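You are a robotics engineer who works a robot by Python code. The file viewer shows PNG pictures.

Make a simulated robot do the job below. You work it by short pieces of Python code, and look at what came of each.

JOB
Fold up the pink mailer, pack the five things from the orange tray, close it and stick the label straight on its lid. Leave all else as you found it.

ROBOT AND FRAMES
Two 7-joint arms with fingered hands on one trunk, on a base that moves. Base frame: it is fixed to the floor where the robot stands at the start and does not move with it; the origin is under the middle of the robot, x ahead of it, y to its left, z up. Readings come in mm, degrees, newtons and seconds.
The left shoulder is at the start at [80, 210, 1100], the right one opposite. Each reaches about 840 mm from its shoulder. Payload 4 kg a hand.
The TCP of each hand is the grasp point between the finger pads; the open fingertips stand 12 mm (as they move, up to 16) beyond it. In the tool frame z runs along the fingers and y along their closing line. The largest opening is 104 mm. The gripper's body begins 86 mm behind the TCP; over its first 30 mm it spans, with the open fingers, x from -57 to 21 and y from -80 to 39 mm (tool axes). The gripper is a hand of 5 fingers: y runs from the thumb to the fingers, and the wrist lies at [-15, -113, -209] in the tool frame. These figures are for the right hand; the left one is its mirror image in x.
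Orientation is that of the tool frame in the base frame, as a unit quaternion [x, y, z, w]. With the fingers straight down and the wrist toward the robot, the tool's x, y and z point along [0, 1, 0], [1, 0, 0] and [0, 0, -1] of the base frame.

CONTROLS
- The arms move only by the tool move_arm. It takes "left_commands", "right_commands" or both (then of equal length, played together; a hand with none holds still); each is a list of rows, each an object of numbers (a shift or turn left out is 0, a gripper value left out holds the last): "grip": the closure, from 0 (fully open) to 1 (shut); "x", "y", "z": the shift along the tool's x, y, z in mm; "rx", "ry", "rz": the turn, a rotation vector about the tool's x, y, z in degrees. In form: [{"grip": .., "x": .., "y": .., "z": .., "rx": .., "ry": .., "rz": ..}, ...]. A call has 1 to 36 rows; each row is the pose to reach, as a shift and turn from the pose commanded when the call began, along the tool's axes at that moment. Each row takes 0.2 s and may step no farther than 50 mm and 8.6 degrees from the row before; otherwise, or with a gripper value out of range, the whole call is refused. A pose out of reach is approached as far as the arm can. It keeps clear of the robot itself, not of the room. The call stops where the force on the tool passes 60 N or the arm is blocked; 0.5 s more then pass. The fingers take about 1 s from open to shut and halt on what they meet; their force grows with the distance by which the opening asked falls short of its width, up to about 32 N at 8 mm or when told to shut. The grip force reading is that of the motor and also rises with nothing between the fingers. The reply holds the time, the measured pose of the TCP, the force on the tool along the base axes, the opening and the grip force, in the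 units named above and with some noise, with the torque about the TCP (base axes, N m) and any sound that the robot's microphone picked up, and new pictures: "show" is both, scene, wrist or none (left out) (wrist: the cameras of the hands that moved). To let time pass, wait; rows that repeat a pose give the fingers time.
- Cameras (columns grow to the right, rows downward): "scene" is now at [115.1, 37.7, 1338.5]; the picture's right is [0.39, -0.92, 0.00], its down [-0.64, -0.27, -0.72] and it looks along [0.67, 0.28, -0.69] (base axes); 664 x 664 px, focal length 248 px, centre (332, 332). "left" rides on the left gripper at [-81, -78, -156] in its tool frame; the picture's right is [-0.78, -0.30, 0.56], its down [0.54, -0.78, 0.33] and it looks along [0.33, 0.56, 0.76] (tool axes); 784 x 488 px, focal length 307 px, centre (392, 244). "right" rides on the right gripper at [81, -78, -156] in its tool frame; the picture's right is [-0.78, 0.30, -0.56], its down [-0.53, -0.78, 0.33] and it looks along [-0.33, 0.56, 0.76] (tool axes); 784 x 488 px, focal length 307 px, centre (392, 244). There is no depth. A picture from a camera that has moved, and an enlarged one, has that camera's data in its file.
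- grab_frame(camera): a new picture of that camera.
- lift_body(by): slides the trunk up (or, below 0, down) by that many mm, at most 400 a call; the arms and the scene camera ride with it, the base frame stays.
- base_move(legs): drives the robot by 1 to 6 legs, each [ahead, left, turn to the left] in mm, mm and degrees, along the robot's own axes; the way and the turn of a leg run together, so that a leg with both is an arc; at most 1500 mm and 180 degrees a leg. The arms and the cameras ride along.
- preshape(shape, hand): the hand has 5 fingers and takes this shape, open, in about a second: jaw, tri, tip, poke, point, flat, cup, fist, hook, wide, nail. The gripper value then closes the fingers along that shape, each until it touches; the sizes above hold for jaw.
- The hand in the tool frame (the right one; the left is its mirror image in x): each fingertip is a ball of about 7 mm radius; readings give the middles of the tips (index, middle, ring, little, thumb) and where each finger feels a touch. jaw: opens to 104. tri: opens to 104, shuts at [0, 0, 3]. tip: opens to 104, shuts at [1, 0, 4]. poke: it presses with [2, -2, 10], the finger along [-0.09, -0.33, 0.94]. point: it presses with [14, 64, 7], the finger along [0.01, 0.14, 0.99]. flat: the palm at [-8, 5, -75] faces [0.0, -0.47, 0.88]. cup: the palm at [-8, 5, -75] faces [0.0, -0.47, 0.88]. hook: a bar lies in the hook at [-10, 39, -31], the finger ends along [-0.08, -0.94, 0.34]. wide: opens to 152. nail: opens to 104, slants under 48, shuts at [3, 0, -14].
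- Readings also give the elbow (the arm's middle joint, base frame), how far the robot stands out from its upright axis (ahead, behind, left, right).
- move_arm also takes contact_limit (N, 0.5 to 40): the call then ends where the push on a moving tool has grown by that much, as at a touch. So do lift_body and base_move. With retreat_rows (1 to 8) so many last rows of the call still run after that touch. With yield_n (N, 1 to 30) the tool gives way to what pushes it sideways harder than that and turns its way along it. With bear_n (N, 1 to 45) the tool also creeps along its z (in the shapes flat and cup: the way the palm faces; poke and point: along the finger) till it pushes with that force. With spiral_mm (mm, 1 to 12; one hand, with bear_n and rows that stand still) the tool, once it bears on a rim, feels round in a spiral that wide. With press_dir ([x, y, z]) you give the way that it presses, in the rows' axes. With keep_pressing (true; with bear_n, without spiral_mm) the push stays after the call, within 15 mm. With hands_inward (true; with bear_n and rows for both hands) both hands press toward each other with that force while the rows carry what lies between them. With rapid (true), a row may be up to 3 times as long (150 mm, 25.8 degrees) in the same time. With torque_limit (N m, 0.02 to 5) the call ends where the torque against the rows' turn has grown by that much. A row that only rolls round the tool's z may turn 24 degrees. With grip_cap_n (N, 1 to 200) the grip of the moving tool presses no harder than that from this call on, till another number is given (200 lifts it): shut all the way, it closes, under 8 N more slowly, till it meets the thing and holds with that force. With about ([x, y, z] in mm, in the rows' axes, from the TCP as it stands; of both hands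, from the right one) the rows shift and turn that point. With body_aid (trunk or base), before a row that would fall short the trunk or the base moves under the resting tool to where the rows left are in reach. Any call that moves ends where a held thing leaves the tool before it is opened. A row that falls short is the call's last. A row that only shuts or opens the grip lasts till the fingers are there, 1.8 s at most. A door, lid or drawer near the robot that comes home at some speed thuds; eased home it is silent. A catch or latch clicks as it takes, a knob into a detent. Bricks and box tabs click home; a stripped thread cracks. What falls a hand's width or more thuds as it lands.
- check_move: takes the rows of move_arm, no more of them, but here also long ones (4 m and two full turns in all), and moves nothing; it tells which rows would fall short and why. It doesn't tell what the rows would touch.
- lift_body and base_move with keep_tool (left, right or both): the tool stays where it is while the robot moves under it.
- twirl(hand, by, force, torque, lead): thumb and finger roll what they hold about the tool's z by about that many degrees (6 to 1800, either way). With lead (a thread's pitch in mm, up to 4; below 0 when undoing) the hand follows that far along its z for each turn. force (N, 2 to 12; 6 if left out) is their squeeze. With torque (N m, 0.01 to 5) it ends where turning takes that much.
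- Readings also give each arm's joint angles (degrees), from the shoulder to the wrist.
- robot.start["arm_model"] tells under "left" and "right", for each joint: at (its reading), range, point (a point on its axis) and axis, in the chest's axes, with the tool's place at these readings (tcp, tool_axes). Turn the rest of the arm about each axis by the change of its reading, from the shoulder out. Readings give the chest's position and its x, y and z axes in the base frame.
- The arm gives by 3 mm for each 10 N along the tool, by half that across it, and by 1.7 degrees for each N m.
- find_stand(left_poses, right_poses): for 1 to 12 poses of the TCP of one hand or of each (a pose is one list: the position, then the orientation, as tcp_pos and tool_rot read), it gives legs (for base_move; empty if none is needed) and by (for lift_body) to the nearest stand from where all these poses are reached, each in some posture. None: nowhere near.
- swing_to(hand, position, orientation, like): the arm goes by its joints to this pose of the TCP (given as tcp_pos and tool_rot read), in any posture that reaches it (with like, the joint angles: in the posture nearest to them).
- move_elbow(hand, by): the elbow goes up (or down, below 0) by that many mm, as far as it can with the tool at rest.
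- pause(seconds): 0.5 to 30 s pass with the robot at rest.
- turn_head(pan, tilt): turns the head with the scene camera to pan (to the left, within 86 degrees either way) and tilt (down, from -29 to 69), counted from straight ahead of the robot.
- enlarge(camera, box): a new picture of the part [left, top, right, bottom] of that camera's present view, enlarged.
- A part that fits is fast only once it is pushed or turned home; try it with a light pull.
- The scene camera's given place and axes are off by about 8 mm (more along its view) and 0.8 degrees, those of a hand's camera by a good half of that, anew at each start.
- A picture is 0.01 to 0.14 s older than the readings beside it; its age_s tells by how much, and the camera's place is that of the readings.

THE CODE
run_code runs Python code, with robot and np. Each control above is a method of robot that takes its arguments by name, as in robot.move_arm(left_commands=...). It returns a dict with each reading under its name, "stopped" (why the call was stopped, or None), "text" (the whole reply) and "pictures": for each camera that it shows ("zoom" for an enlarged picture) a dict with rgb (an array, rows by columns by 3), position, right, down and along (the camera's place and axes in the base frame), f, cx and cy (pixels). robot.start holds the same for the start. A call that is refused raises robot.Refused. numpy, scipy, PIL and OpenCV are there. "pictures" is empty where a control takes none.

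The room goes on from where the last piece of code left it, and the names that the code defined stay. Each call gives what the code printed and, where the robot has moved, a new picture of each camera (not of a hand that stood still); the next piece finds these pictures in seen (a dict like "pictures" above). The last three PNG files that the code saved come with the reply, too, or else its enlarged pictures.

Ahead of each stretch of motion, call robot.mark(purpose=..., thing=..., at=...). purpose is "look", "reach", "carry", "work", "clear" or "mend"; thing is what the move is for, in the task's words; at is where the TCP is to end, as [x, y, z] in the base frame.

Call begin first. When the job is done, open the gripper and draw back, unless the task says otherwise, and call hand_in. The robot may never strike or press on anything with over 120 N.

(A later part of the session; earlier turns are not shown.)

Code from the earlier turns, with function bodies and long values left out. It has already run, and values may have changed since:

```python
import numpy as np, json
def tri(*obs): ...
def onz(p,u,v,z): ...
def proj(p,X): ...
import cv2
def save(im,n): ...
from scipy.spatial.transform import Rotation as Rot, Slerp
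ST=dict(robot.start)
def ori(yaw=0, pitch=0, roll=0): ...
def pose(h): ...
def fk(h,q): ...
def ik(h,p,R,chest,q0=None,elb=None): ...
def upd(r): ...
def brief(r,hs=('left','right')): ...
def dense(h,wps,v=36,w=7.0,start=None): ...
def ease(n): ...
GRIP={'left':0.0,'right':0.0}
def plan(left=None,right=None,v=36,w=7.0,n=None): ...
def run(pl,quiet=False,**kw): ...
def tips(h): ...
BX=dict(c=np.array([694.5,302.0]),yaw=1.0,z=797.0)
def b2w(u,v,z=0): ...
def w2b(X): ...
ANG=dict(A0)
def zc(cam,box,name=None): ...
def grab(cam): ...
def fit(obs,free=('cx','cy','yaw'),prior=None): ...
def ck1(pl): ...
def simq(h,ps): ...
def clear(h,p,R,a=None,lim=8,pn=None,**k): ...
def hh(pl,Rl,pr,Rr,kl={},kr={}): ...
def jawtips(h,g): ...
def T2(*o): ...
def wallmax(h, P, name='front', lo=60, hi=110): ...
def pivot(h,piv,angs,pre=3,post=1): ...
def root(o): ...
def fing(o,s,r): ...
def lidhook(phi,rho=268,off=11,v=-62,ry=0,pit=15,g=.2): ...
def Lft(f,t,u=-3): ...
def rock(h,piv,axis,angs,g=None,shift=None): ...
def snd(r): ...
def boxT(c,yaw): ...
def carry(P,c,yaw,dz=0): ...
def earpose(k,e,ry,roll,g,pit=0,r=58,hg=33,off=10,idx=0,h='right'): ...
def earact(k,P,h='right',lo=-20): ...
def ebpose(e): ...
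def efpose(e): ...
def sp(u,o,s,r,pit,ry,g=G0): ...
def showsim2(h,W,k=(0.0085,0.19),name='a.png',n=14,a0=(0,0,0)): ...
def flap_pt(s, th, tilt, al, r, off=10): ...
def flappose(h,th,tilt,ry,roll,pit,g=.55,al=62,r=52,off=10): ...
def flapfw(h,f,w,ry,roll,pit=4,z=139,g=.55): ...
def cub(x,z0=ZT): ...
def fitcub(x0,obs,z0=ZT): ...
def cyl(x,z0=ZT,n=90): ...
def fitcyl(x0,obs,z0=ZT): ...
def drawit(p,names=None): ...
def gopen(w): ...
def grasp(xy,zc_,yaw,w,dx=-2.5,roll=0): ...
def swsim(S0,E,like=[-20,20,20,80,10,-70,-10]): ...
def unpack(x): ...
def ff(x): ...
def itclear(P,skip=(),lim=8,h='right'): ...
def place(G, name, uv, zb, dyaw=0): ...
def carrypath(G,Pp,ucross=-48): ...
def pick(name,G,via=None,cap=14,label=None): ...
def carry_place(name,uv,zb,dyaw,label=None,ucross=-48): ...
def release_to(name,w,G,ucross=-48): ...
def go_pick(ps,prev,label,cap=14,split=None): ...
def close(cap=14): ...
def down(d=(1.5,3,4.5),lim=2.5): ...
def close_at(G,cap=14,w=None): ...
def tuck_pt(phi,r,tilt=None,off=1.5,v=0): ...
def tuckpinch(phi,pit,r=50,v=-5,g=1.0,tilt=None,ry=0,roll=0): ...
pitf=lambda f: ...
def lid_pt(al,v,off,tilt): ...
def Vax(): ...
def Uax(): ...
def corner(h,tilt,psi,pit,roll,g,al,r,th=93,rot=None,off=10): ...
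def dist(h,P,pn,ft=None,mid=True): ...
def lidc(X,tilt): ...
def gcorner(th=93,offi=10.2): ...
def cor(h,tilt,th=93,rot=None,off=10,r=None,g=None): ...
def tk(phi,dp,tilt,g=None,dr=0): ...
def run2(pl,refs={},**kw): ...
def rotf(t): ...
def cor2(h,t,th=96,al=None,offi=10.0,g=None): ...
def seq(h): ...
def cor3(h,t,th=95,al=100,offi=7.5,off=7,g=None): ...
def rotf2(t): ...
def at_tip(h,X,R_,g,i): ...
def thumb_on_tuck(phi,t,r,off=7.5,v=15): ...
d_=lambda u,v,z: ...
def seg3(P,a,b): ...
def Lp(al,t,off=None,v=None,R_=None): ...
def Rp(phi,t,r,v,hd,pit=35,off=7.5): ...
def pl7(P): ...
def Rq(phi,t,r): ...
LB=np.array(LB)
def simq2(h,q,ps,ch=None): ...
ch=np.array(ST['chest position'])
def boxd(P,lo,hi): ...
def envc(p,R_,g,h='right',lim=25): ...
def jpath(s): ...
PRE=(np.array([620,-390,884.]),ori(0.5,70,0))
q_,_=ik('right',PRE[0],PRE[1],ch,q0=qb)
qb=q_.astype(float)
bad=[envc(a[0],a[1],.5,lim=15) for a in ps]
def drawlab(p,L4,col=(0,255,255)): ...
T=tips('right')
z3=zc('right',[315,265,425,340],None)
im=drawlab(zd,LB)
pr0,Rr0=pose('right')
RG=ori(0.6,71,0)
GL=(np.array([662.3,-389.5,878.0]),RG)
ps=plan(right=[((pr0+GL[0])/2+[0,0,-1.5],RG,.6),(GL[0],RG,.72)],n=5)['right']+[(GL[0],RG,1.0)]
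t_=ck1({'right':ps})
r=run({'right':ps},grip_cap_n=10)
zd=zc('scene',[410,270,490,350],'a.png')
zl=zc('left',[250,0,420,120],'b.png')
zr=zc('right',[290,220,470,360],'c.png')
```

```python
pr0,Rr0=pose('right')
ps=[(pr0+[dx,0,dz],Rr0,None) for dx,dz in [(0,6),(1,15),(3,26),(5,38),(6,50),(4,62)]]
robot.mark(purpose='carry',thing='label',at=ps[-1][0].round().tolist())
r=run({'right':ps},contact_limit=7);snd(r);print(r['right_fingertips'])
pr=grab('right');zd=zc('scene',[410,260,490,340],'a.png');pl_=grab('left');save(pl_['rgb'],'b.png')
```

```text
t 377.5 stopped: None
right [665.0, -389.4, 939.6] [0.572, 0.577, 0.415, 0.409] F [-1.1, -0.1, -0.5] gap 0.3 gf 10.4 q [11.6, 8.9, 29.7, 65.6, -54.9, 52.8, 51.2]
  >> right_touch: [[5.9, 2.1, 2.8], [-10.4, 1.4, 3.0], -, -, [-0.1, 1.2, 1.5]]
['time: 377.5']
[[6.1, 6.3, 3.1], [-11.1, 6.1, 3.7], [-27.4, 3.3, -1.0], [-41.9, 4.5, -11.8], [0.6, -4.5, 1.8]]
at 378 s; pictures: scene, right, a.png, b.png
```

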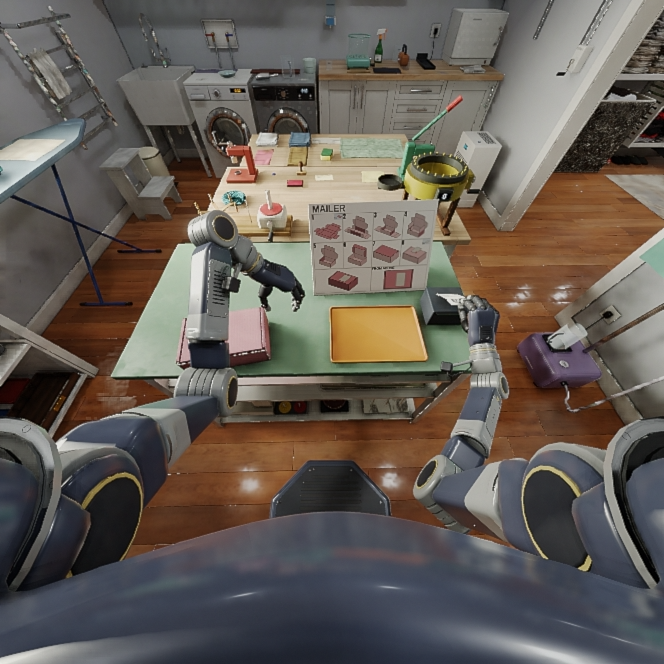

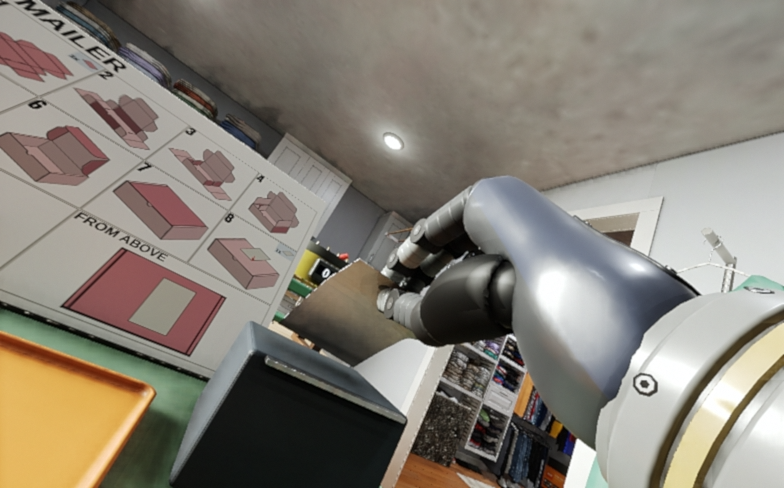

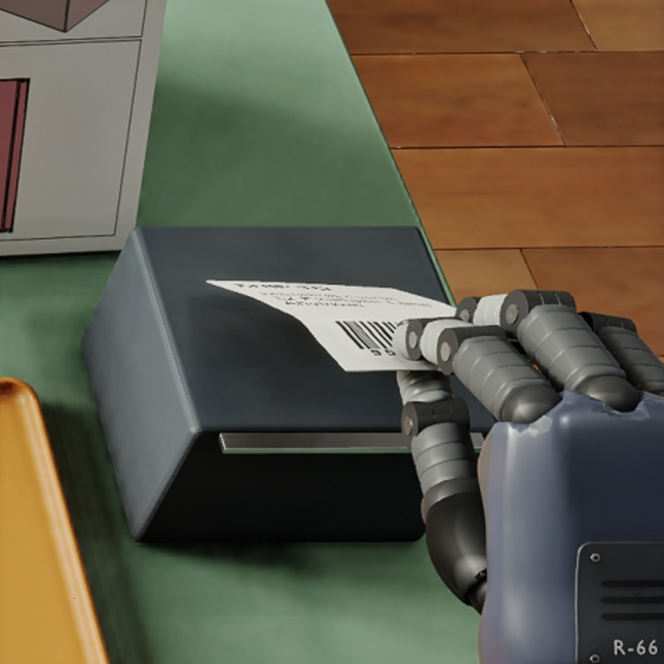

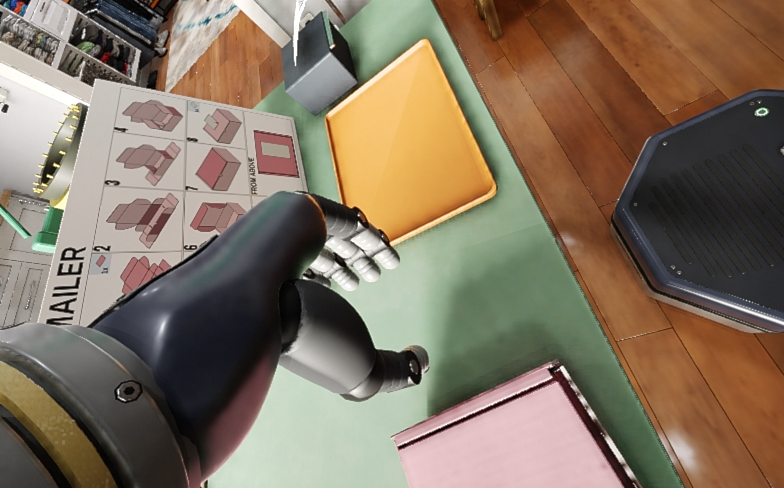

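```python
zr=zc('right',[260,240,450,390],'a.png');zl=zc('left',[265,0,355,80],'b.png');zd=zc('scene',[428,280,478,330],'c.png')
```

```text
at 378 s; pictures: a.png, b.png, c.png
```

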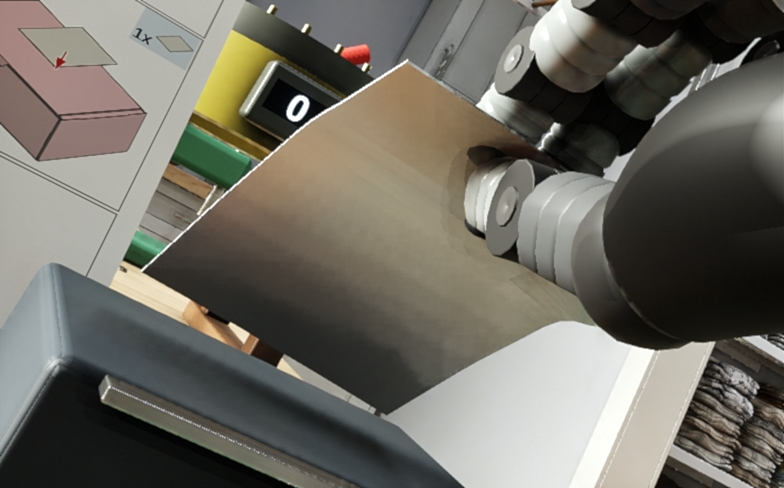

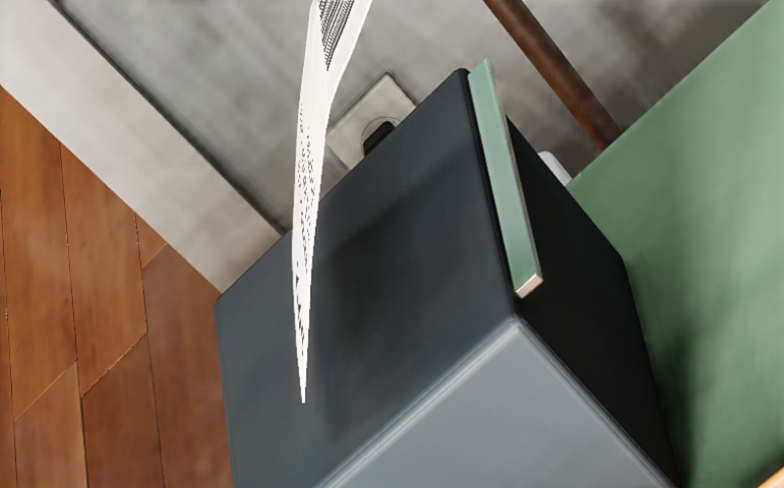

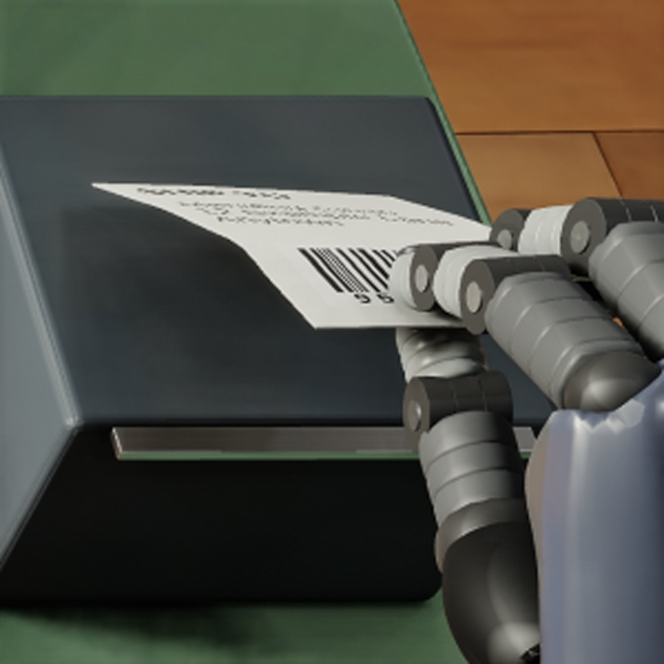

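```python
FL,e1=tri((zr,142,271),(zl,304,403),(zd,92,184));FR,e2=tri((zr,388,415),(zd,391,196));NL,e3=tri((zr,408,61),(zd,316,328));KL,e4=tri((zr,310,121),(zd,242,246),(zl,336,90))
for n_,x,e_ in(('FL',FL,e1),('FR',FR,e2),('NL',NL,e3),('kinkL',KL,e4)): print(n_,x,e_)
print(np.linalg.norm(FL-FR),np.linalg.norm(KL-NL),np.linalg.norm(FL-KL),np.degrees(np.arctan2(-(FL-FR)[0],(FL-FR)[1])),np.degrees(np.arctan2((FL-NL)[1],(FL-NL)[0])))
print(pose('right')[0])
```

```text
FL [ 753.  -351.9  887.2] [0.0, 1.0, 1.0]
FR [ 752.4 -427.8  882.3] [0.0, 0.0]
NL [ 656.  -356.7  946.7] [0.1, 0.1]
kinkL [ 690.2 -355.1  933.7] [1.2, 0.6, 1.3]
76.06037075902277 36.622397518458605 78.20696899893254 -0.4529216289612185 2.832944214972539
[ 665.  -389.4  939.6]
at 378 s; pictures: none, as the robot has not moved
```

```python
pr0,Rr0=pose('right')
LABT={k:(x-pr0)@Rr0 for k,x in dict(FL=FL,FR=FR,NL=NL,KL=KL).items()}
def labori(yaw,dp=0):
    # hand orientation that has the label level and at this heading; dp>0 lowers the pitch
    Q=Rot.from_euler('z',yaw-0.1,degrees=True)*Rot.from_euler('y',dp,degrees=True)*Rot.from_euler('x',-3.7,degrees=True)
    return Q.as_matrix()@RLAB0
RLAB0=Rr0.copy()
Rc=labori(BX['yaw']);print({k:(Rc@x).round(1) for k,x in LABT.items()})
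tg=np.array([562,-72,980.]);sl=Slerp([0,1],Rot.from_matrix([Rr0,Rc]));GRIP['right']=1.0
ps=plan(right=[(pr0+[-12,25,28],sl(.15).as_matrix(),None),(np.array([610,-250,982.]),sl(.55).as_matrix(),None),(tg,Rc,None)],v=34)['right'];ps=[(a[0],a[1],None) for a in ps]
t_=ck1({'right':ps});print(t_,len(ps));print(simq('right',ps+[(b2w(-38,-15,100)-[0,357,0],labori(BX['yaw'],11))]*2)[[0,3,6,9,-3,-1]]);print(hh(*pose('left'),tg,Rc))
```

```text
{'FL': array([ 80.1,  49.9, -54.7]), 'FR': array([ 93.7, -24.9, -54.7]), 'NL': array([-15. ,  30.8,   5. ]), 'KL': array([18.4, 38. , -8.1])}
every row is in reach 13
[[ 10.   7.  29.  69. -55.  51.  52.]
 [  3.  -5.  23.  84. -46.  42.  49.]
 [  2. -15.   8.  93. -29.  35.  30.]
 [  8. -20. -12.  96. -16.  32.   9.]
 [ 15. -22. -27.  95.  -9.  32.  -5.]
 [ 17. -20. -28.  88.  -8.  27.  -5.]]
('f0', 't0', 130)
at 378 s; pictures: scene
```

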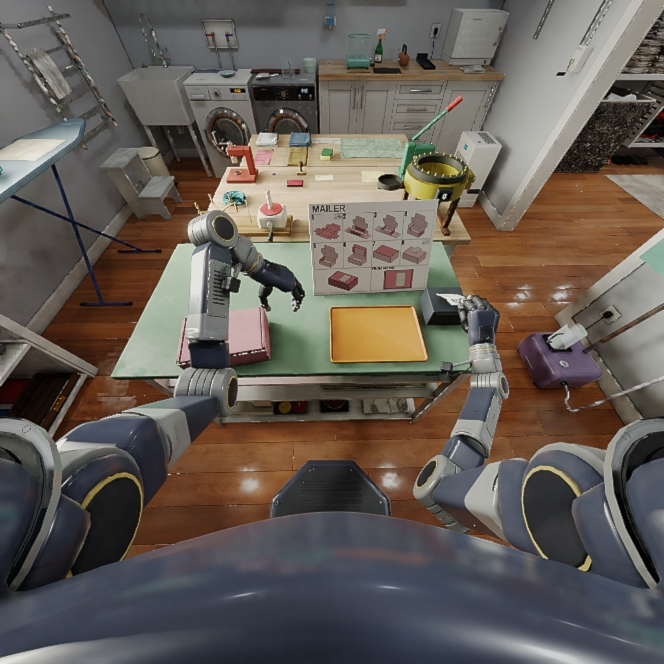

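```python
tg=np.array([577,-71,974.])
ps=plan(right=[(pr0+[-10,25,26],sl(.15).as_matrix(),None),(np.array([615,-250,976.]),sl(.55).as_matrix(),None),(tg,Rc,None)],v=34)['right'];ps=[(a[0],a[1],None) for a in ps]
t_=ck1({'right':ps});assert 'every row' in t_
robot.mark(purpose='carry',thing='label',at=[577,286,974])
r=run({'right':ps});snd(r);assert not r['stopped']
pr=grab('right');save(pr['rgb'],'a.png')
r=upd(robot.base_move(legs=[[0,357,0]]));brief(r);print(r['robot x, y, heading'])
```

```text
t 380.5 stopped: None
right [576.6, -70.9, 975.3] [0.499, 0.64, 0.435, 0.39] F [0.0, -1.0, -0.8] gap 0.2 gf 10.5 q [12.7, -18.6, -26.3, 93.0, -5.3, 32.1, -7.2]
  >> right_touch: [[6.0, 2.1, 3.3], [-9.1, 0.1, 3.7], -, -, [-0.5, 1.9, 2.4]]
['time: 380.5']
t 383.3 stopped: None
left [613.6, 480.8, 983.7] [0.994, 0.092, -0.004, -0.054] F [0.1, 0.6, 0.6] gap 51.5 gf 0.0 q [6.1, 43.2, -7.0, 78.1, 38.0, -110.4, -63.8]
right [578.8, 290.4, 974.5] [0.496, 0.643, 0.437, 0.386] F [-0.6, 0.0, -0.3] gap 0.2 gf 9.6 q [12.6, -18.6, -26.3, 93.1, -5.2, 32.0, -7.0]
  >> right_touch: [[6.1, 2.2, 3.2], [-10.3, 0.0, 3.3], -, -, [0.8, 0.7, 3.7]]
[97.0, 342.8, 0.7]
at 383 s; pictures: scene, right, left, a.png
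```

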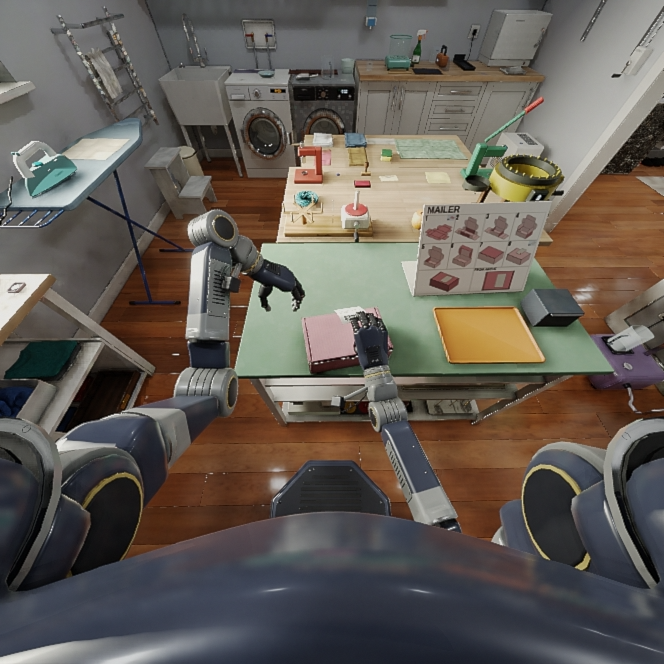

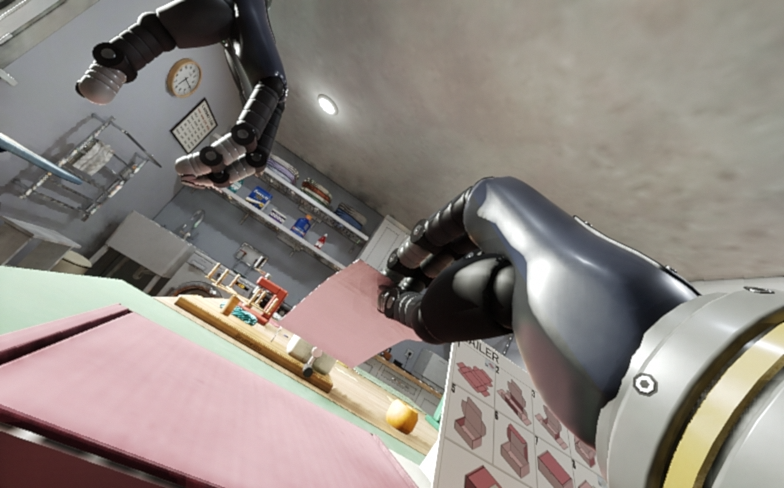

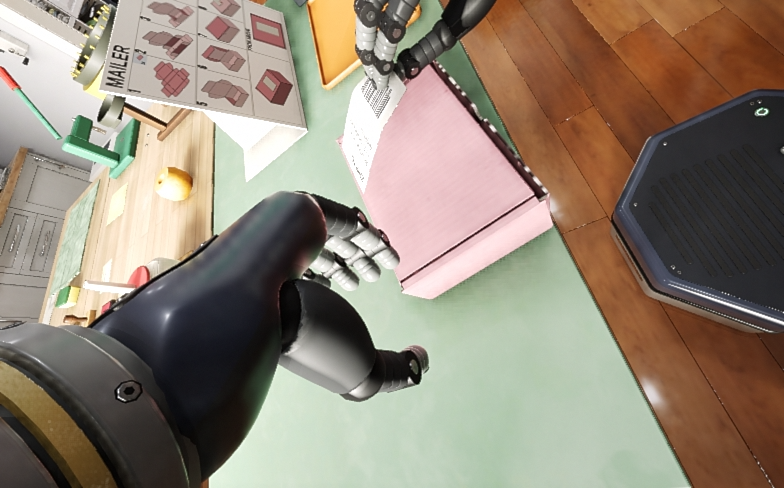

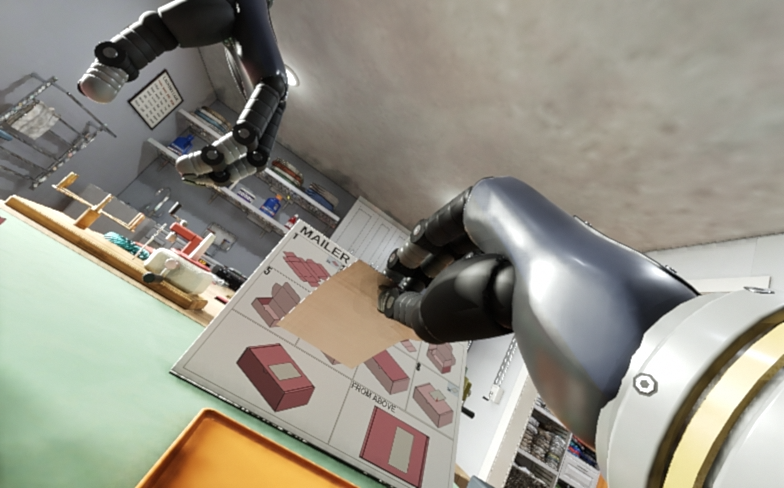

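```python
zs=zc('scene',[295,285,405,385],'a.png');zl=zc('left',[310,50,570,310],'b.png');zr=zc('right',[250,240,450,390],'c.png');pr=grab('right')
```

```text
at 383 s; pictures: a.png, b.png, c.png
```

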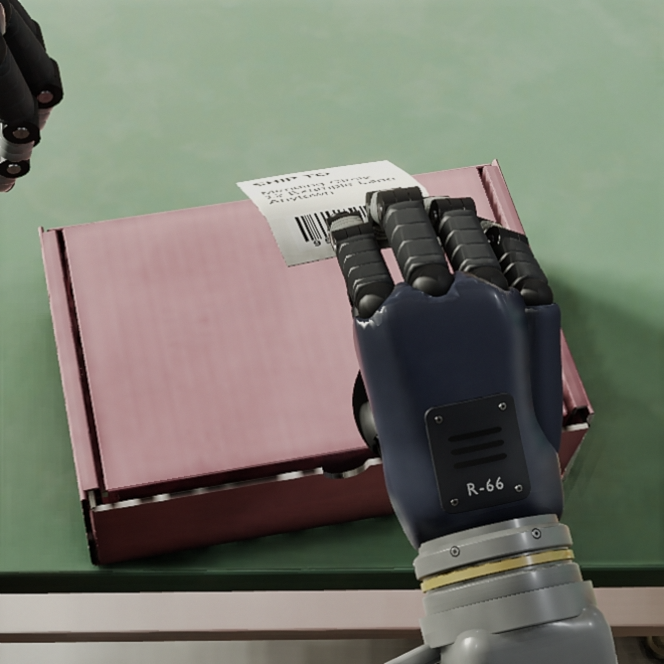

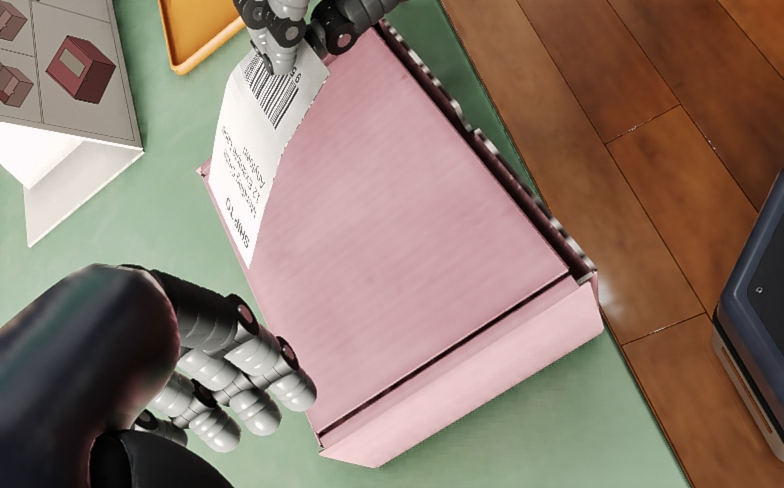

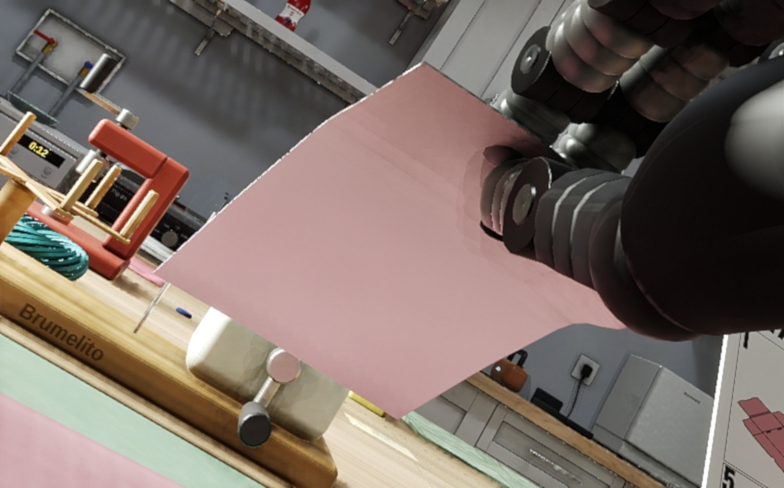

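```python
C_BL,e1=tri((zs,64,228),(zl,318,433),(pr,133,311));C_FL,e2=tri((zs,106,490),(zl,568,270));C_BR,e3=tri((zs,476,167),(zl,204,180));print(C_BL,e1,C_FL,e2,C_BR,e3)
zt_=878
print('scene on plane',[onz(zs,*q,zt_) for q in [(64,228),(106,490),(476,167),(380,456)]]);print('left on plane',[onz(zl,*q,zt_) for q in [(318,433),(568,270),(376,30),(207,178)]])
def hd(a,b): return np.degrees(np.arctan2((a-b)[1],(a-b)[0]))
print('yaw from left edge',hd(C_BL,C_FL),hd(onz(zs,64,228,zt_),onz(zs,106,490,zt_)),hd(onz(zl,318,433,zt_),onz(zl,568,270,zt_)),'back edge',hd(onz(zs,64,228,zt_),onz(zs,476,167,zt_))-90,'front',hd(onz(zs,106,490,zt_),onz(zs,380,456,zt_))-90,hd(onz(zl,568,270,zt_),onz(zl,376,30,zt_))-90)
FL,e1=tri((zr,155,272),(zl,249,267),(zs,236,183));FR,e2=tri((zr,399,419),(zs,387,160),(zl,208,183));NL,e3=tri((zr,424,62),(zs,287,267),(zl,329,72));KL,e4=tri((zr,324,122),(zs,270,221),(zl,285,146))
for n_,x,e_ in(('FL',FL,e1),('FR',FR,e2),('NL',NL,e3),('kinkL',KL,e4)): print(n_,x,e_)
print(np.linalg.norm(FL-FR),hd(FL,FR)-90,hd(FL,NL))
obs=[(zs,'lid',1,64,228),(zs,'lid',2,106,490),(zs,'lid',0,476,167),(zl,'lid',1,318,433),(zl,'lid',2,568,270),(pr,'lid',1,133,311),(zs,'front',1,96,563),(zs,'back',2,42,229),(zs,'back',3,495,162),(zs,'front',2,93,503),(zs,'front',3,588,424),(zl,'front',2,596,272),(zl,'back',3,198,171)]
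fit(obs,free=('cx','cy','yaw','lid'))
print([w2b(x) for x in(C_BL,C_FL,C_BR,FL,FR,NL,pose('right')[0])])
```

```text
[661.6 431.7 875.6] [1.3, 0.3, 1.1] [513.7 401.2 872.8] [0.4, 0.4] [708.5 214.  871.9] [0.5, 0.5]
scene on plane [array([659.9, 430.1, 878. ]), array([510.8, 401. , 878. ]), array([702.9, 215.4, 878. ]), array([529.8, 274.9, 878. ])]
left on plane [array([660.5, 432.8, 878. ]), array([514.1, 403.3, 878. ]), array([554.8, 194.9, 878. ]), array([702.2, 220.3, 878. ])]
yaw from left edge 11.652214877168182 11.04364881642597 11.39269716689949 back edge 11.325327667428425 front 8.568533276122935 11.050629432685653
FL [657.9 342.5 919.2] [0.2, 0.2, 0.3]
FR [675.5 267.6 917.4] [1.1, 0.8, 1.0]
NL [565.4 321.6 979.5] [0.8, 0.7, 0.9]
kinkL [599.5 328.8 965.4] [0.6, 0.8, 0.2]
76.9610940670674 13.223463793189566 12.731960142144985
{'cx': 606.9, 'cy': 308.1, 'yaw': 11.5, 'lid': 91.4} res [1.2 1.  1.2 1.  1.5 2.2 2.1 1.9 2.9 1.8 1.8 1.1 2.8]
[array([ 78.2, 110.2,  72.2]), array([-72.8, 109.7,  69.4]), array([  80.8, -112.5,   68.5]), array([ 56.8,  23.5, 115.8]), array([ 59.2, -53.4, 114. ]), array([-38. ,  21.4, 176.1]), array([-31. , -11.8, 171.1])]
at 383 s; pictures: none, as the robot has not moved
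```

```python
pr0,Rr0=pose('right');BX['yaw']=11.4
LABT={k:(x-pr0)@Rr0 for k,x in dict(FL=FL,FR=FR,NL=NL,KL=KL).items()};FC=(LABT['FL']+LABT['FR'])/2
R1=(Rot.from_euler('z',-0.9,degrees=True)*Rot.from_rotvec(Uax()*np.radians(-1.0))).as_matrix()@Rr0
T1=b2w(59,-20,78)-R1@FC;print(T1-pr0,w2b(T1+R1@LABT['FL']),w2b(T1+R1@LABT['FR']))
pl0,Rl0=pose('left');fL=np.array(ST['left_fingertips']);fm=(fL[0]+fL[1])/2
RLp=ori(BX['yaw']-90,-8,0)
def Lq(u,v,z,R_=None):
    R_=RLp if R_ is None else R_
    return (b2w(u,v,z)-R_@fm,R_,None)
pl=plan(left=[Lq(42,62,128)],right=[(T1,R1,None)],n=6);pl={h:[(a[0],a[1],None) for a in ps] for h,ps in pl.items()}
t_=ck1(pl);print(t_,hh(*pl['left'][-1][:2],T1,R1),simq('left',pl['left']+[Lq(40,-20,80)]*2)[-3:]);assert 'every row' in t_
robot.mark(purpose='carry',thing='label',at=T1.round().tolist())
r=run(pl);snd(r)
zs=zc('scene',[295,285,405,385],'a.png');pl_=grab('left');pr=grab('right')
FLp,FRp=[pose('right')[0]+pose('right')[1]@LABT[k] for k in('FL','FR')];print(w2b(FLp),w2b(FRp))
TG=np.array([b2w(59,18,73),b2w(59,-58,73),b2w(-55,-58,71),b2w(-55,18,71)])
save(drawlab(zs,TG),'a.png');save(drawlab(pl_,TG),'b.png');save(drawlab(pr,TG),'c.png')
```

```text
[  1.56461113  -2.50517062 -36.96114551] [58.4 18.5 78.2] [ 59.6 -58.5  77.8]
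every row is in reach ('f0', 't0', 65) [[ -2.  42. -10.  71.  34. -99. -59.]
 [-11.  45. -12.  57.  33. -85. -56.]
 [-11.  45. -12.  57.  33. -85. -56.]]
t 385.0 stopped: None
left [626.9, 405.7, 939.6] [0.993, 0.1, -0.009, -0.066] F [-0.6, 0.4, 0.1] gap 51.5 gf 0.1 q [-2.5, 42.4, -10.1, 70.5, 34.3, -98.6, -58.9]
right [580.7, 286.0, 936.8] [0.499, 0.642, 0.428, 0.394] F [1.0, 0.6, -0.7] gap 0.2 gf 10.1 q [14.0, -16.9, -26.9, 84.9, -3.9, 38.3, -8.9]
  >> right_touch: [[7.5, 1.3, 3.2], [-11.0, 0.2, 2.5], -, -, [-0.5, 0.6, 3.2]]
['time: 385.0']
[58.2 16.4 77.2] [ 59.2 -60.6  76.6]
at 385 s; pictures: scene, right, left, a.png, b.png, c.png
```

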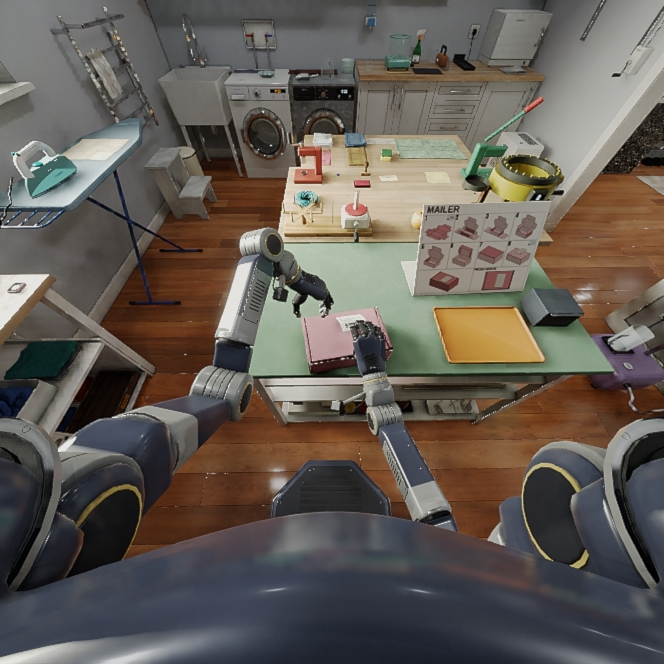

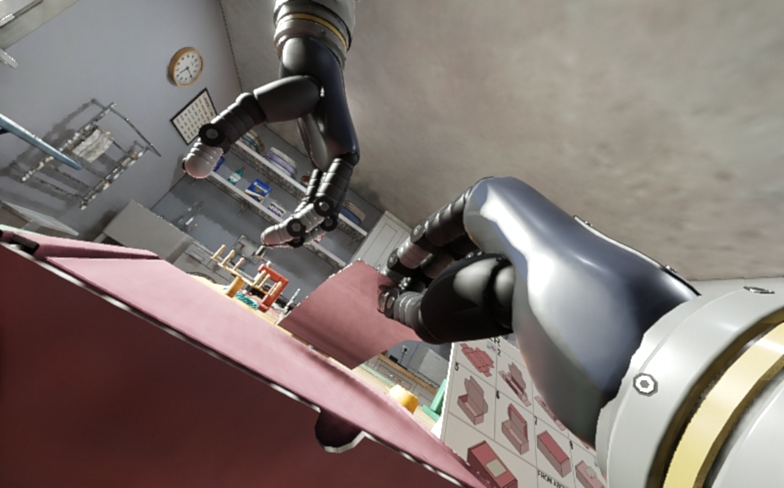

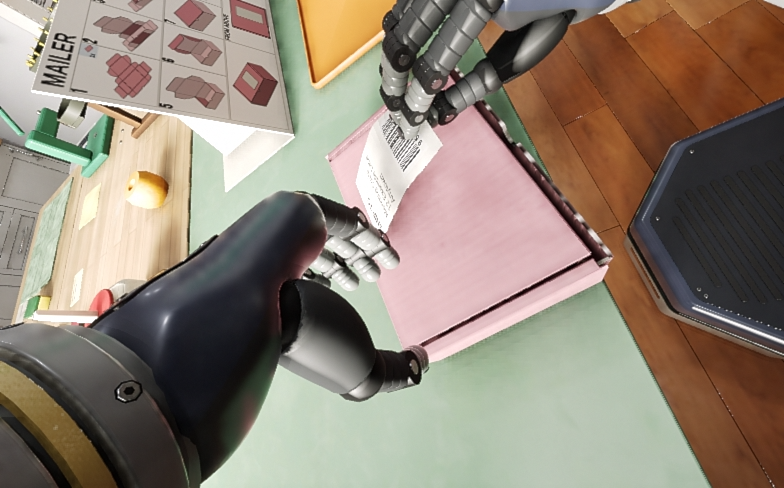

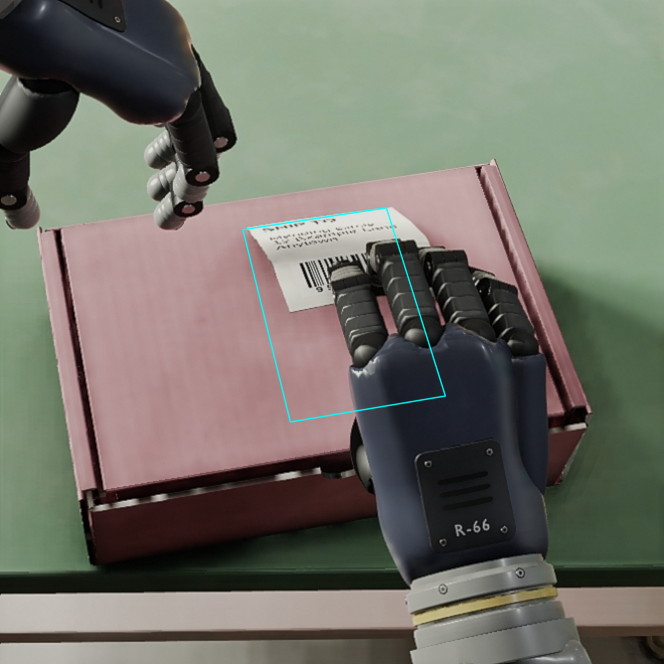

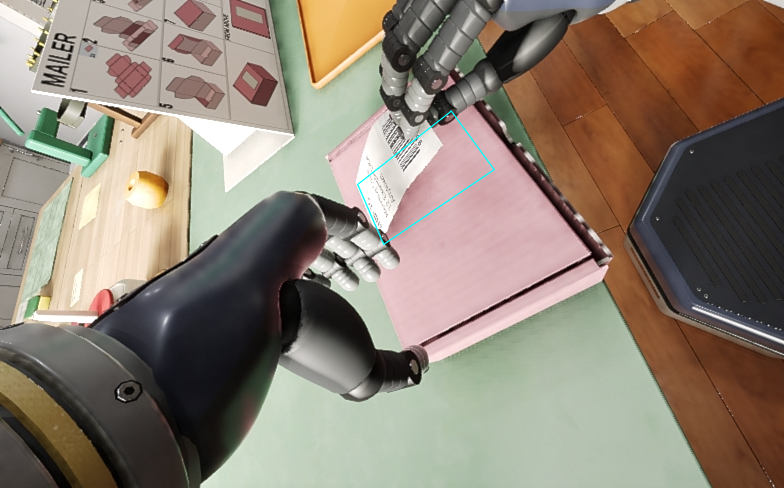

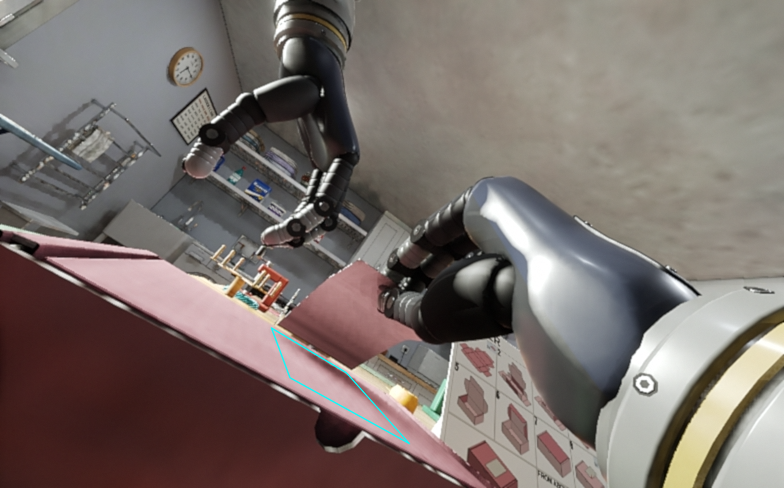

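```python
pr0,Rr0=pose('right');PN=np.array([0,1,3.2]);pin=w2b(pr0+Rr0@PN);far=w2b(pr0+Rr0@FC);print(pin,far,far[0]-pin[0],pin[2]-far[2])
d0=far[0]-pin[0];h0=pin[2]-far[2];vpin=pin[1]+(-20-far[1])
def Rl_(h,d,dp,g=None):
    R_=Rot.from_rotvec(Vax()*np.radians(dp)).as_matrix()@Rr0
    return (b2w(59-d,vpin,72.3+h)-R_@PN,R_,g)
SR=[Rl_(*a) for a in [(h0+1.5,d0,0),(h0-3,d0+1.5,1),(47,88.7,3),(40,91.5,5.5),(33,93.8,8),(28,95.3,10),(26,95.8,11)]]
ANG['lid']=90.3
for a in SR: print(w2b(a[0]).round(),[c for c in clear('right',a[0],a[1],lim=10) if c[0] in('lid','front','table')])
SL=plan(left=[Lq(41,10,112),Lq(41,-20,92)],n=len(SR))['left'];SL=[(a[0],a[1],None) for a in SL]
print([hh(*a[:2],*b[:2]) for a,b in zip(SL,SR)],hh(*Lq(41,-20,80)[:2],*SR[-1][:2]))
t_=ck1({'left':SL,'right':SR});print(t_,simq('right',SR)[-1]);assert 'every row' in t_
robot.mark(purpose='carry',thing='label',at=SR[-1][0].round().tolist())
r=run({'left':SL,'right':SR});snd(r)
zs=zc('scene',[295,285,405,385],None);pl_=grab('left');pr=grab('right')
save(drawlab(zs,TG),'a.png');save(drawlab(zc('left',[300,100,560,330],None),TG),'b.png')
```

```text
[-26.7 -16.6 133.3] [ 58.7 -22.1  76.9] 85.4 56.400000000000006
[-30. -14. 130.] []
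[-31. -14. 126.] []
[-33. -14. 120.] []
[-36. -14. 113.] []
[-38. -14. 106.] []
[-40. -14. 101.] [('lid', 'th2', 9)]
[-40. -14.  99.] [('front', 'th2', 9), ('lid', 'th2', 7), ('lid', 't4', 9)]
[('f0', 't0', 58), ('f0', 't0', 51), ('f0', 't0', 47), ('f0', 't0', 47), ('f0', 't0', 49), ('f0', 't1', 50), ('f0', 't1', 50)] ('f0', 't1', 50)
every row is in reach [ 14. -20. -27.  88.  -4.  26. -10.]
t 386.9 stopped: None
left [639.3, 329.3, 903.9] [0.992, 0.1, -0.005, -0.071] F [0.2, -0.5, 1.0] gap 51.5 gf 0.0 q [-11.4, 45.2, -12.2, 58.6, 32.6, -86.5, -55.1]
right [570.9, 286.5, 904.0] [0.529, 0.685, 0.368, 0.341] F [0.7, 0.6, 0.3] gap 0.2 gf 10.1 q [13.8, -20.0, -26.3, 88.8, -4.2, 26.3, -9.3]
  >> right_touch: [[7.2, 1.7, 2.8], [-11.0, 0.3, 3.1], -, -, [-0.6, 0.8, 2.9]]
['time: 386.9']
at 387 s; pictures: scene, right, left, a.png, b.png
```

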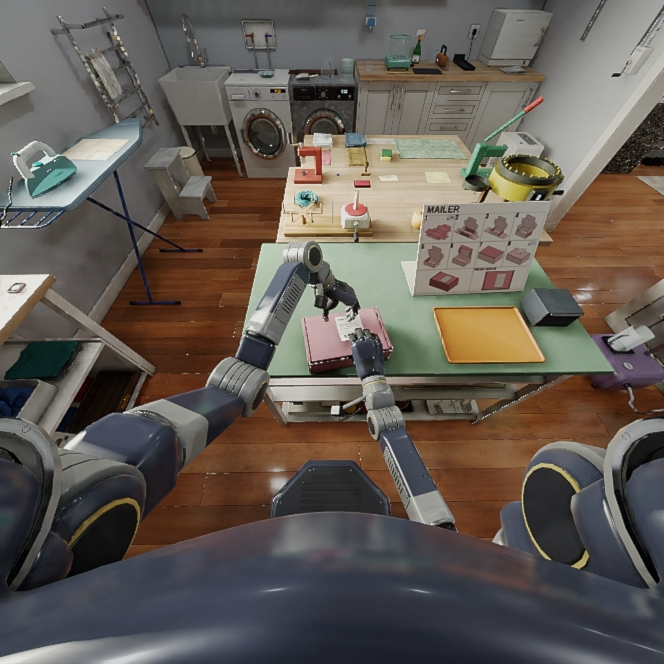

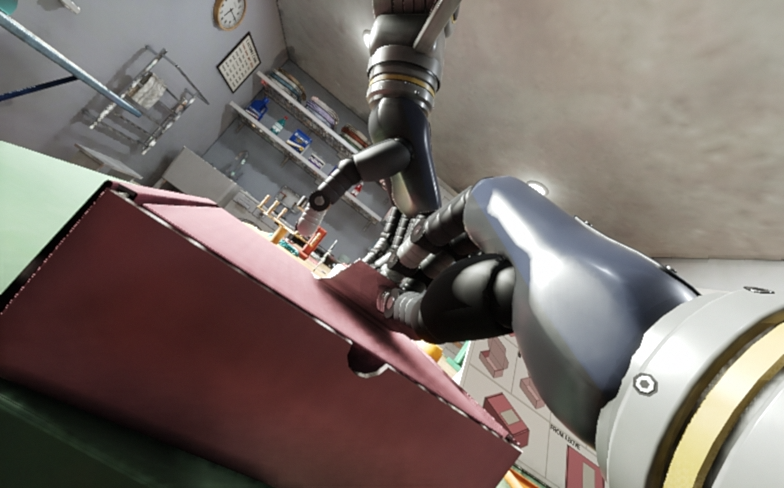

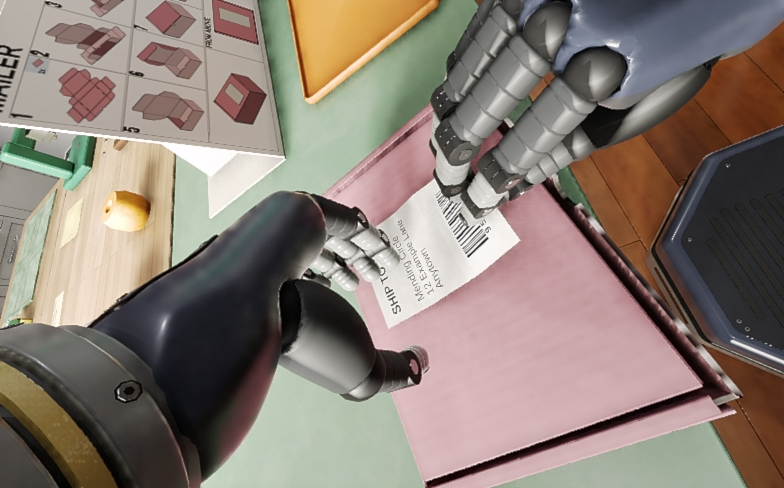

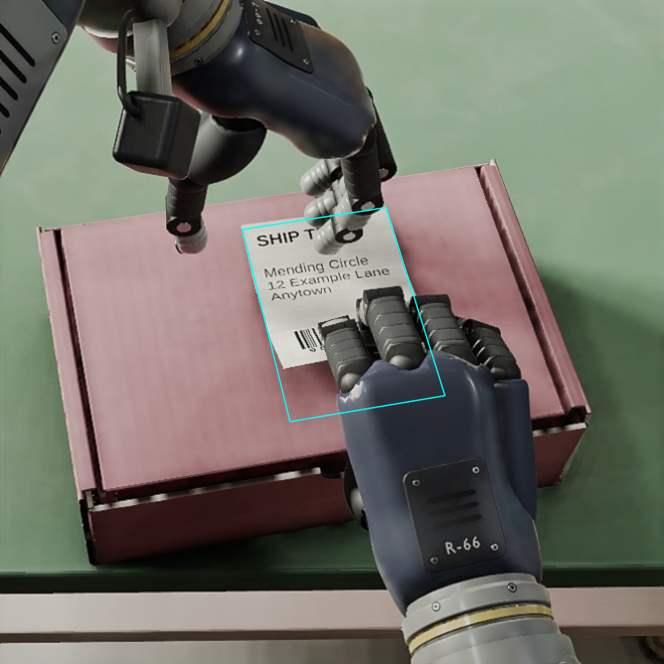

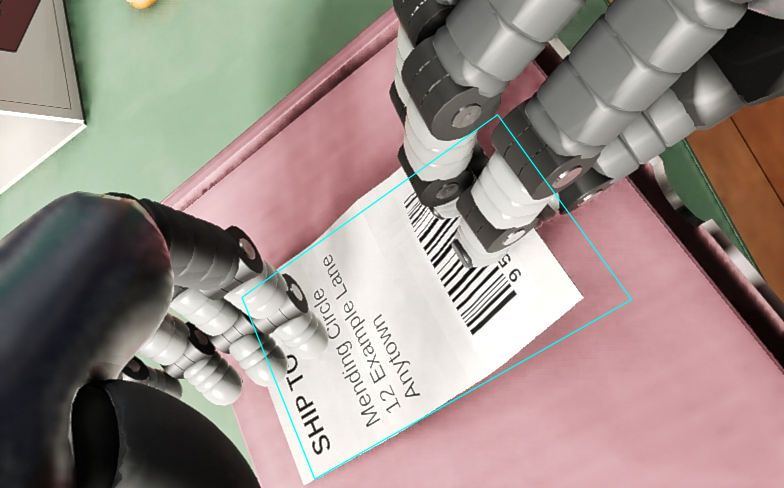

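```python
pl0,Rl0=pose('left');print(w2b(pl0+Rl0@fm))
ps=[Lq(41,-20,z,Rl0) for z in (86,82,79.5,77.5,76)]
robot.mark(purpose='work',thing='label',at=ps[-1][0].round().tolist())
r=run({'left':ps},contact_limit=5);snd(r);print(w2b(tips('left')[0]),w2b(tips('left')[1]),r['right_force'])
zs=zc('scene',[295,285,405,385],None);zl=zc('left',[320,140,560,350],None);zr=zc('right',[290,235,440,345],'c.png')
save(drawlab(zs,TG),'a.png');save(zl['rgb'],'b.png')
```

```text
[ 39.  -17.9  92.2]
t 388.5 stopped: stopped in row 5 (left hand): the force on the tool changed by as much as was asked; the commanded pose now lies on the row's line, as far along as the tool got
left [642.2, 327.3, 892.6] [0.993, 0.1, -0.005, -0.07] F [0.3, -0.6, 0.7] gap 51.8 gf 0.0 q [-11.7, 45.2, -12.2, 56.4, 32.7, -84.4, -56.1]
  >> left_touch: [[-10.2, 35.1, 11.7], -, -, -, -]
  >> right_touch: [[6.6, 1.7, 3.2], [-11.3, -0.3, 3.0], -, -, [0.3, -0.1, 2.5]]
  >> stopped in row 5 (left hand): the force on the tool changed by as much as was asked; the commanded pose now lies on the row's line, as far along as the tool got
['time: 388.5', "stopped in row 5 (left hand): the force on the tool changed by as much as was asked; the commanded pose now lies on the row's line, as far along as the tool got"]
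[ 32.4 -20.7  80.7] [ 50.5 -20.2  81.2] [0.2, -0.4, -0.2]
at 389 s; pictures: scene, left, c.png, a.png, b.png
```

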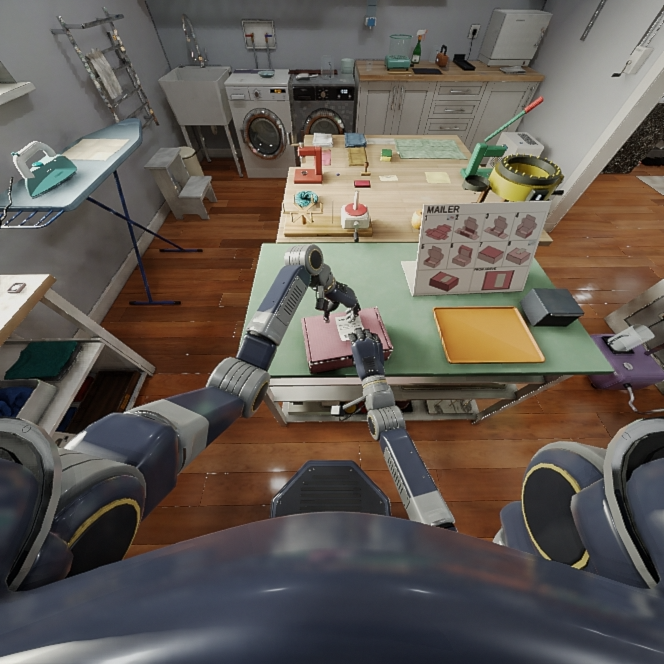

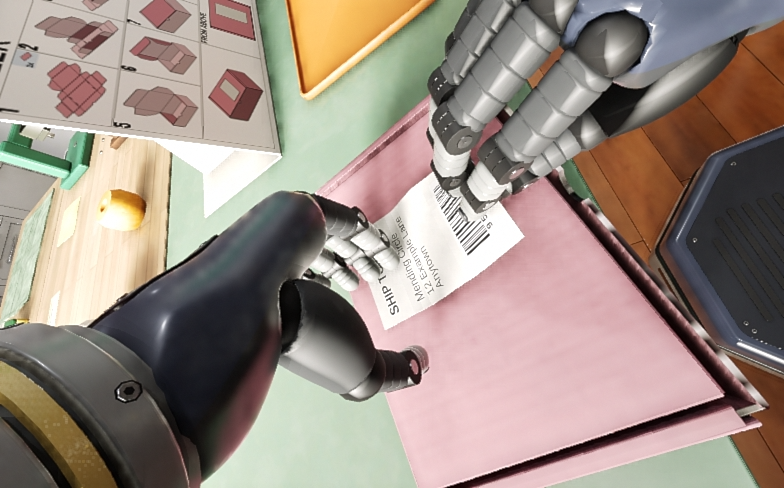

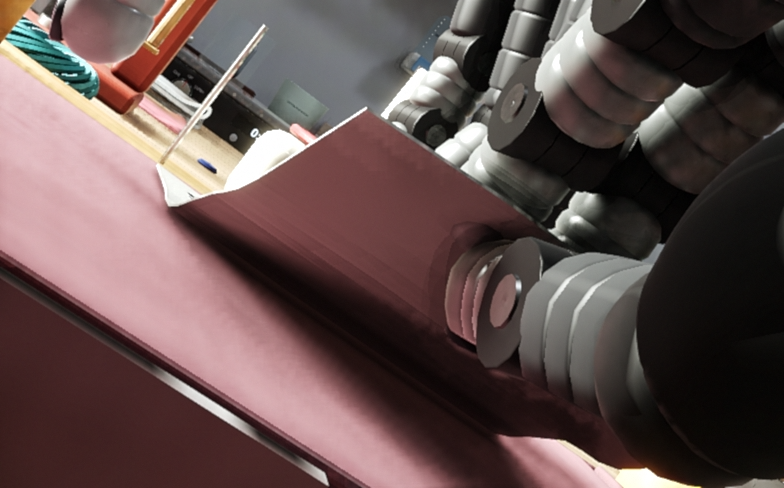

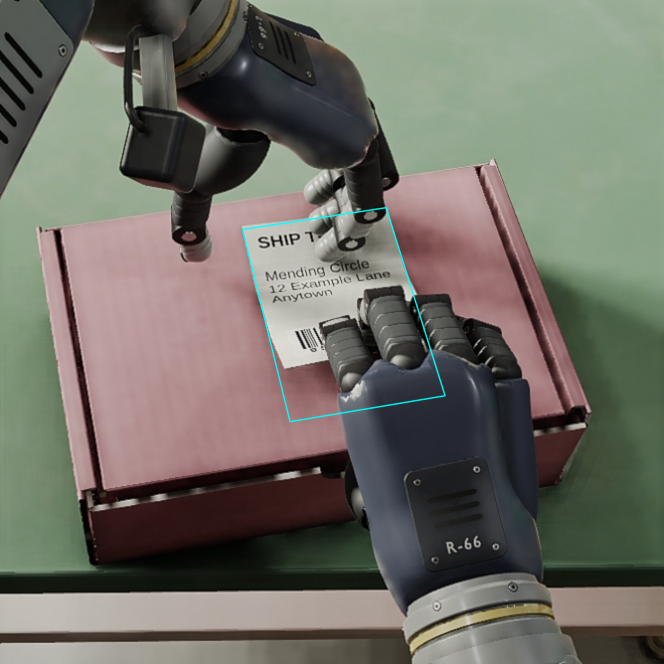

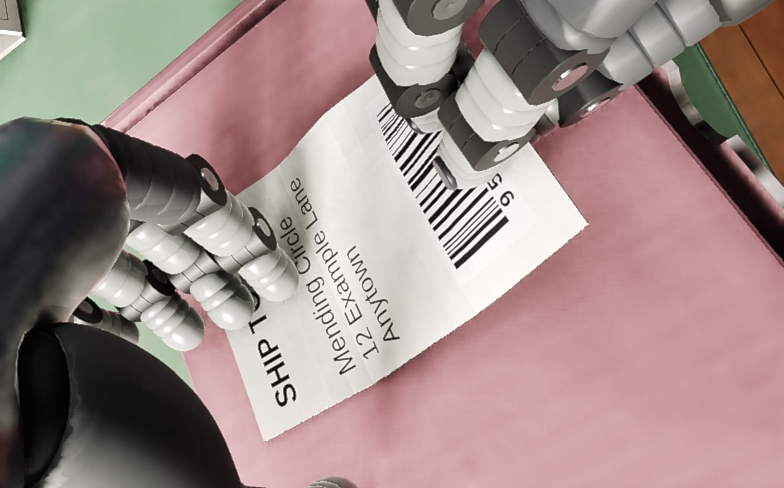

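```python
pl0,Rl0=pose('left');pr0,Rr0=pose('right');u0,v0,z0=w2b(pr0);print(u0,v0,z0)
g=.85;GRIP['right']=1.0
SR=[(pr0,Rr0,None),(pr0+[0,0,5],Rr0,g)]
GRIP['right']=g;L_,fn=dense('right',[(b2w(u0-32,v0,z0+5),Rr0,g),(b2w(-106,v0,z0-4),Rr0,g),(b2w(-113,v0-1,62),Rr0,g),(b2w(-104,v0-2,43),Rr0,g)],22,7,start=SR[-1][:2])
SR+=[fn(t) for t in ease(9)]
SL=[(pl0-[0,0,1.8],Rl0,None)]*len(SR)
for a in SR: print(w2b(a[0]).round(),[c for c in clear('right',a[0],a[1],lim=8,ft=jawtips('right',a[2] or 1))])
t_=ck1({'left':SL,'right':SR});print(t_,simq('right',SR)[-1],hh(*Lq(-42,-20,78,Rl0)[:2],*SR[-1][:2],{},{'ft':jawtips('right',g)}))
```

```text
-39.8 -14.5 101.0
[-40. -14. 101.] [('lid', 'th2', 6), ('tuck', 'th2', 8)]
[-40. -14. 106.] [('lid', 'th2', 7), ('tuck', 'th2', 7)]
[-46. -14. 106.] [('front', 'th2', 7), ('lid', 'th2', 7), ('tuck', 'th2', 7)]
[-59. -14. 106.] [('front', 'th2', 7)]
[-76. -14. 106.] []
[-96. -14. 102.] []
[-107.  -15.   95.] []
[-112.  -15.   79.] []
[-113.  -16.   60.] []
[-108.  -16.   48.] [('front', 't1', 7), ('front', 't0', 7)]
[-104.  -16.   43.] [('front', 't1', 4), ('front', 't0', 4), ('front', 't2', 6)]
every row is in reach [  8. -26. -19.  80.  -7.  41.  -7.] ('f0', 'f2', 32)
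at 389 s; pictures: scene
```

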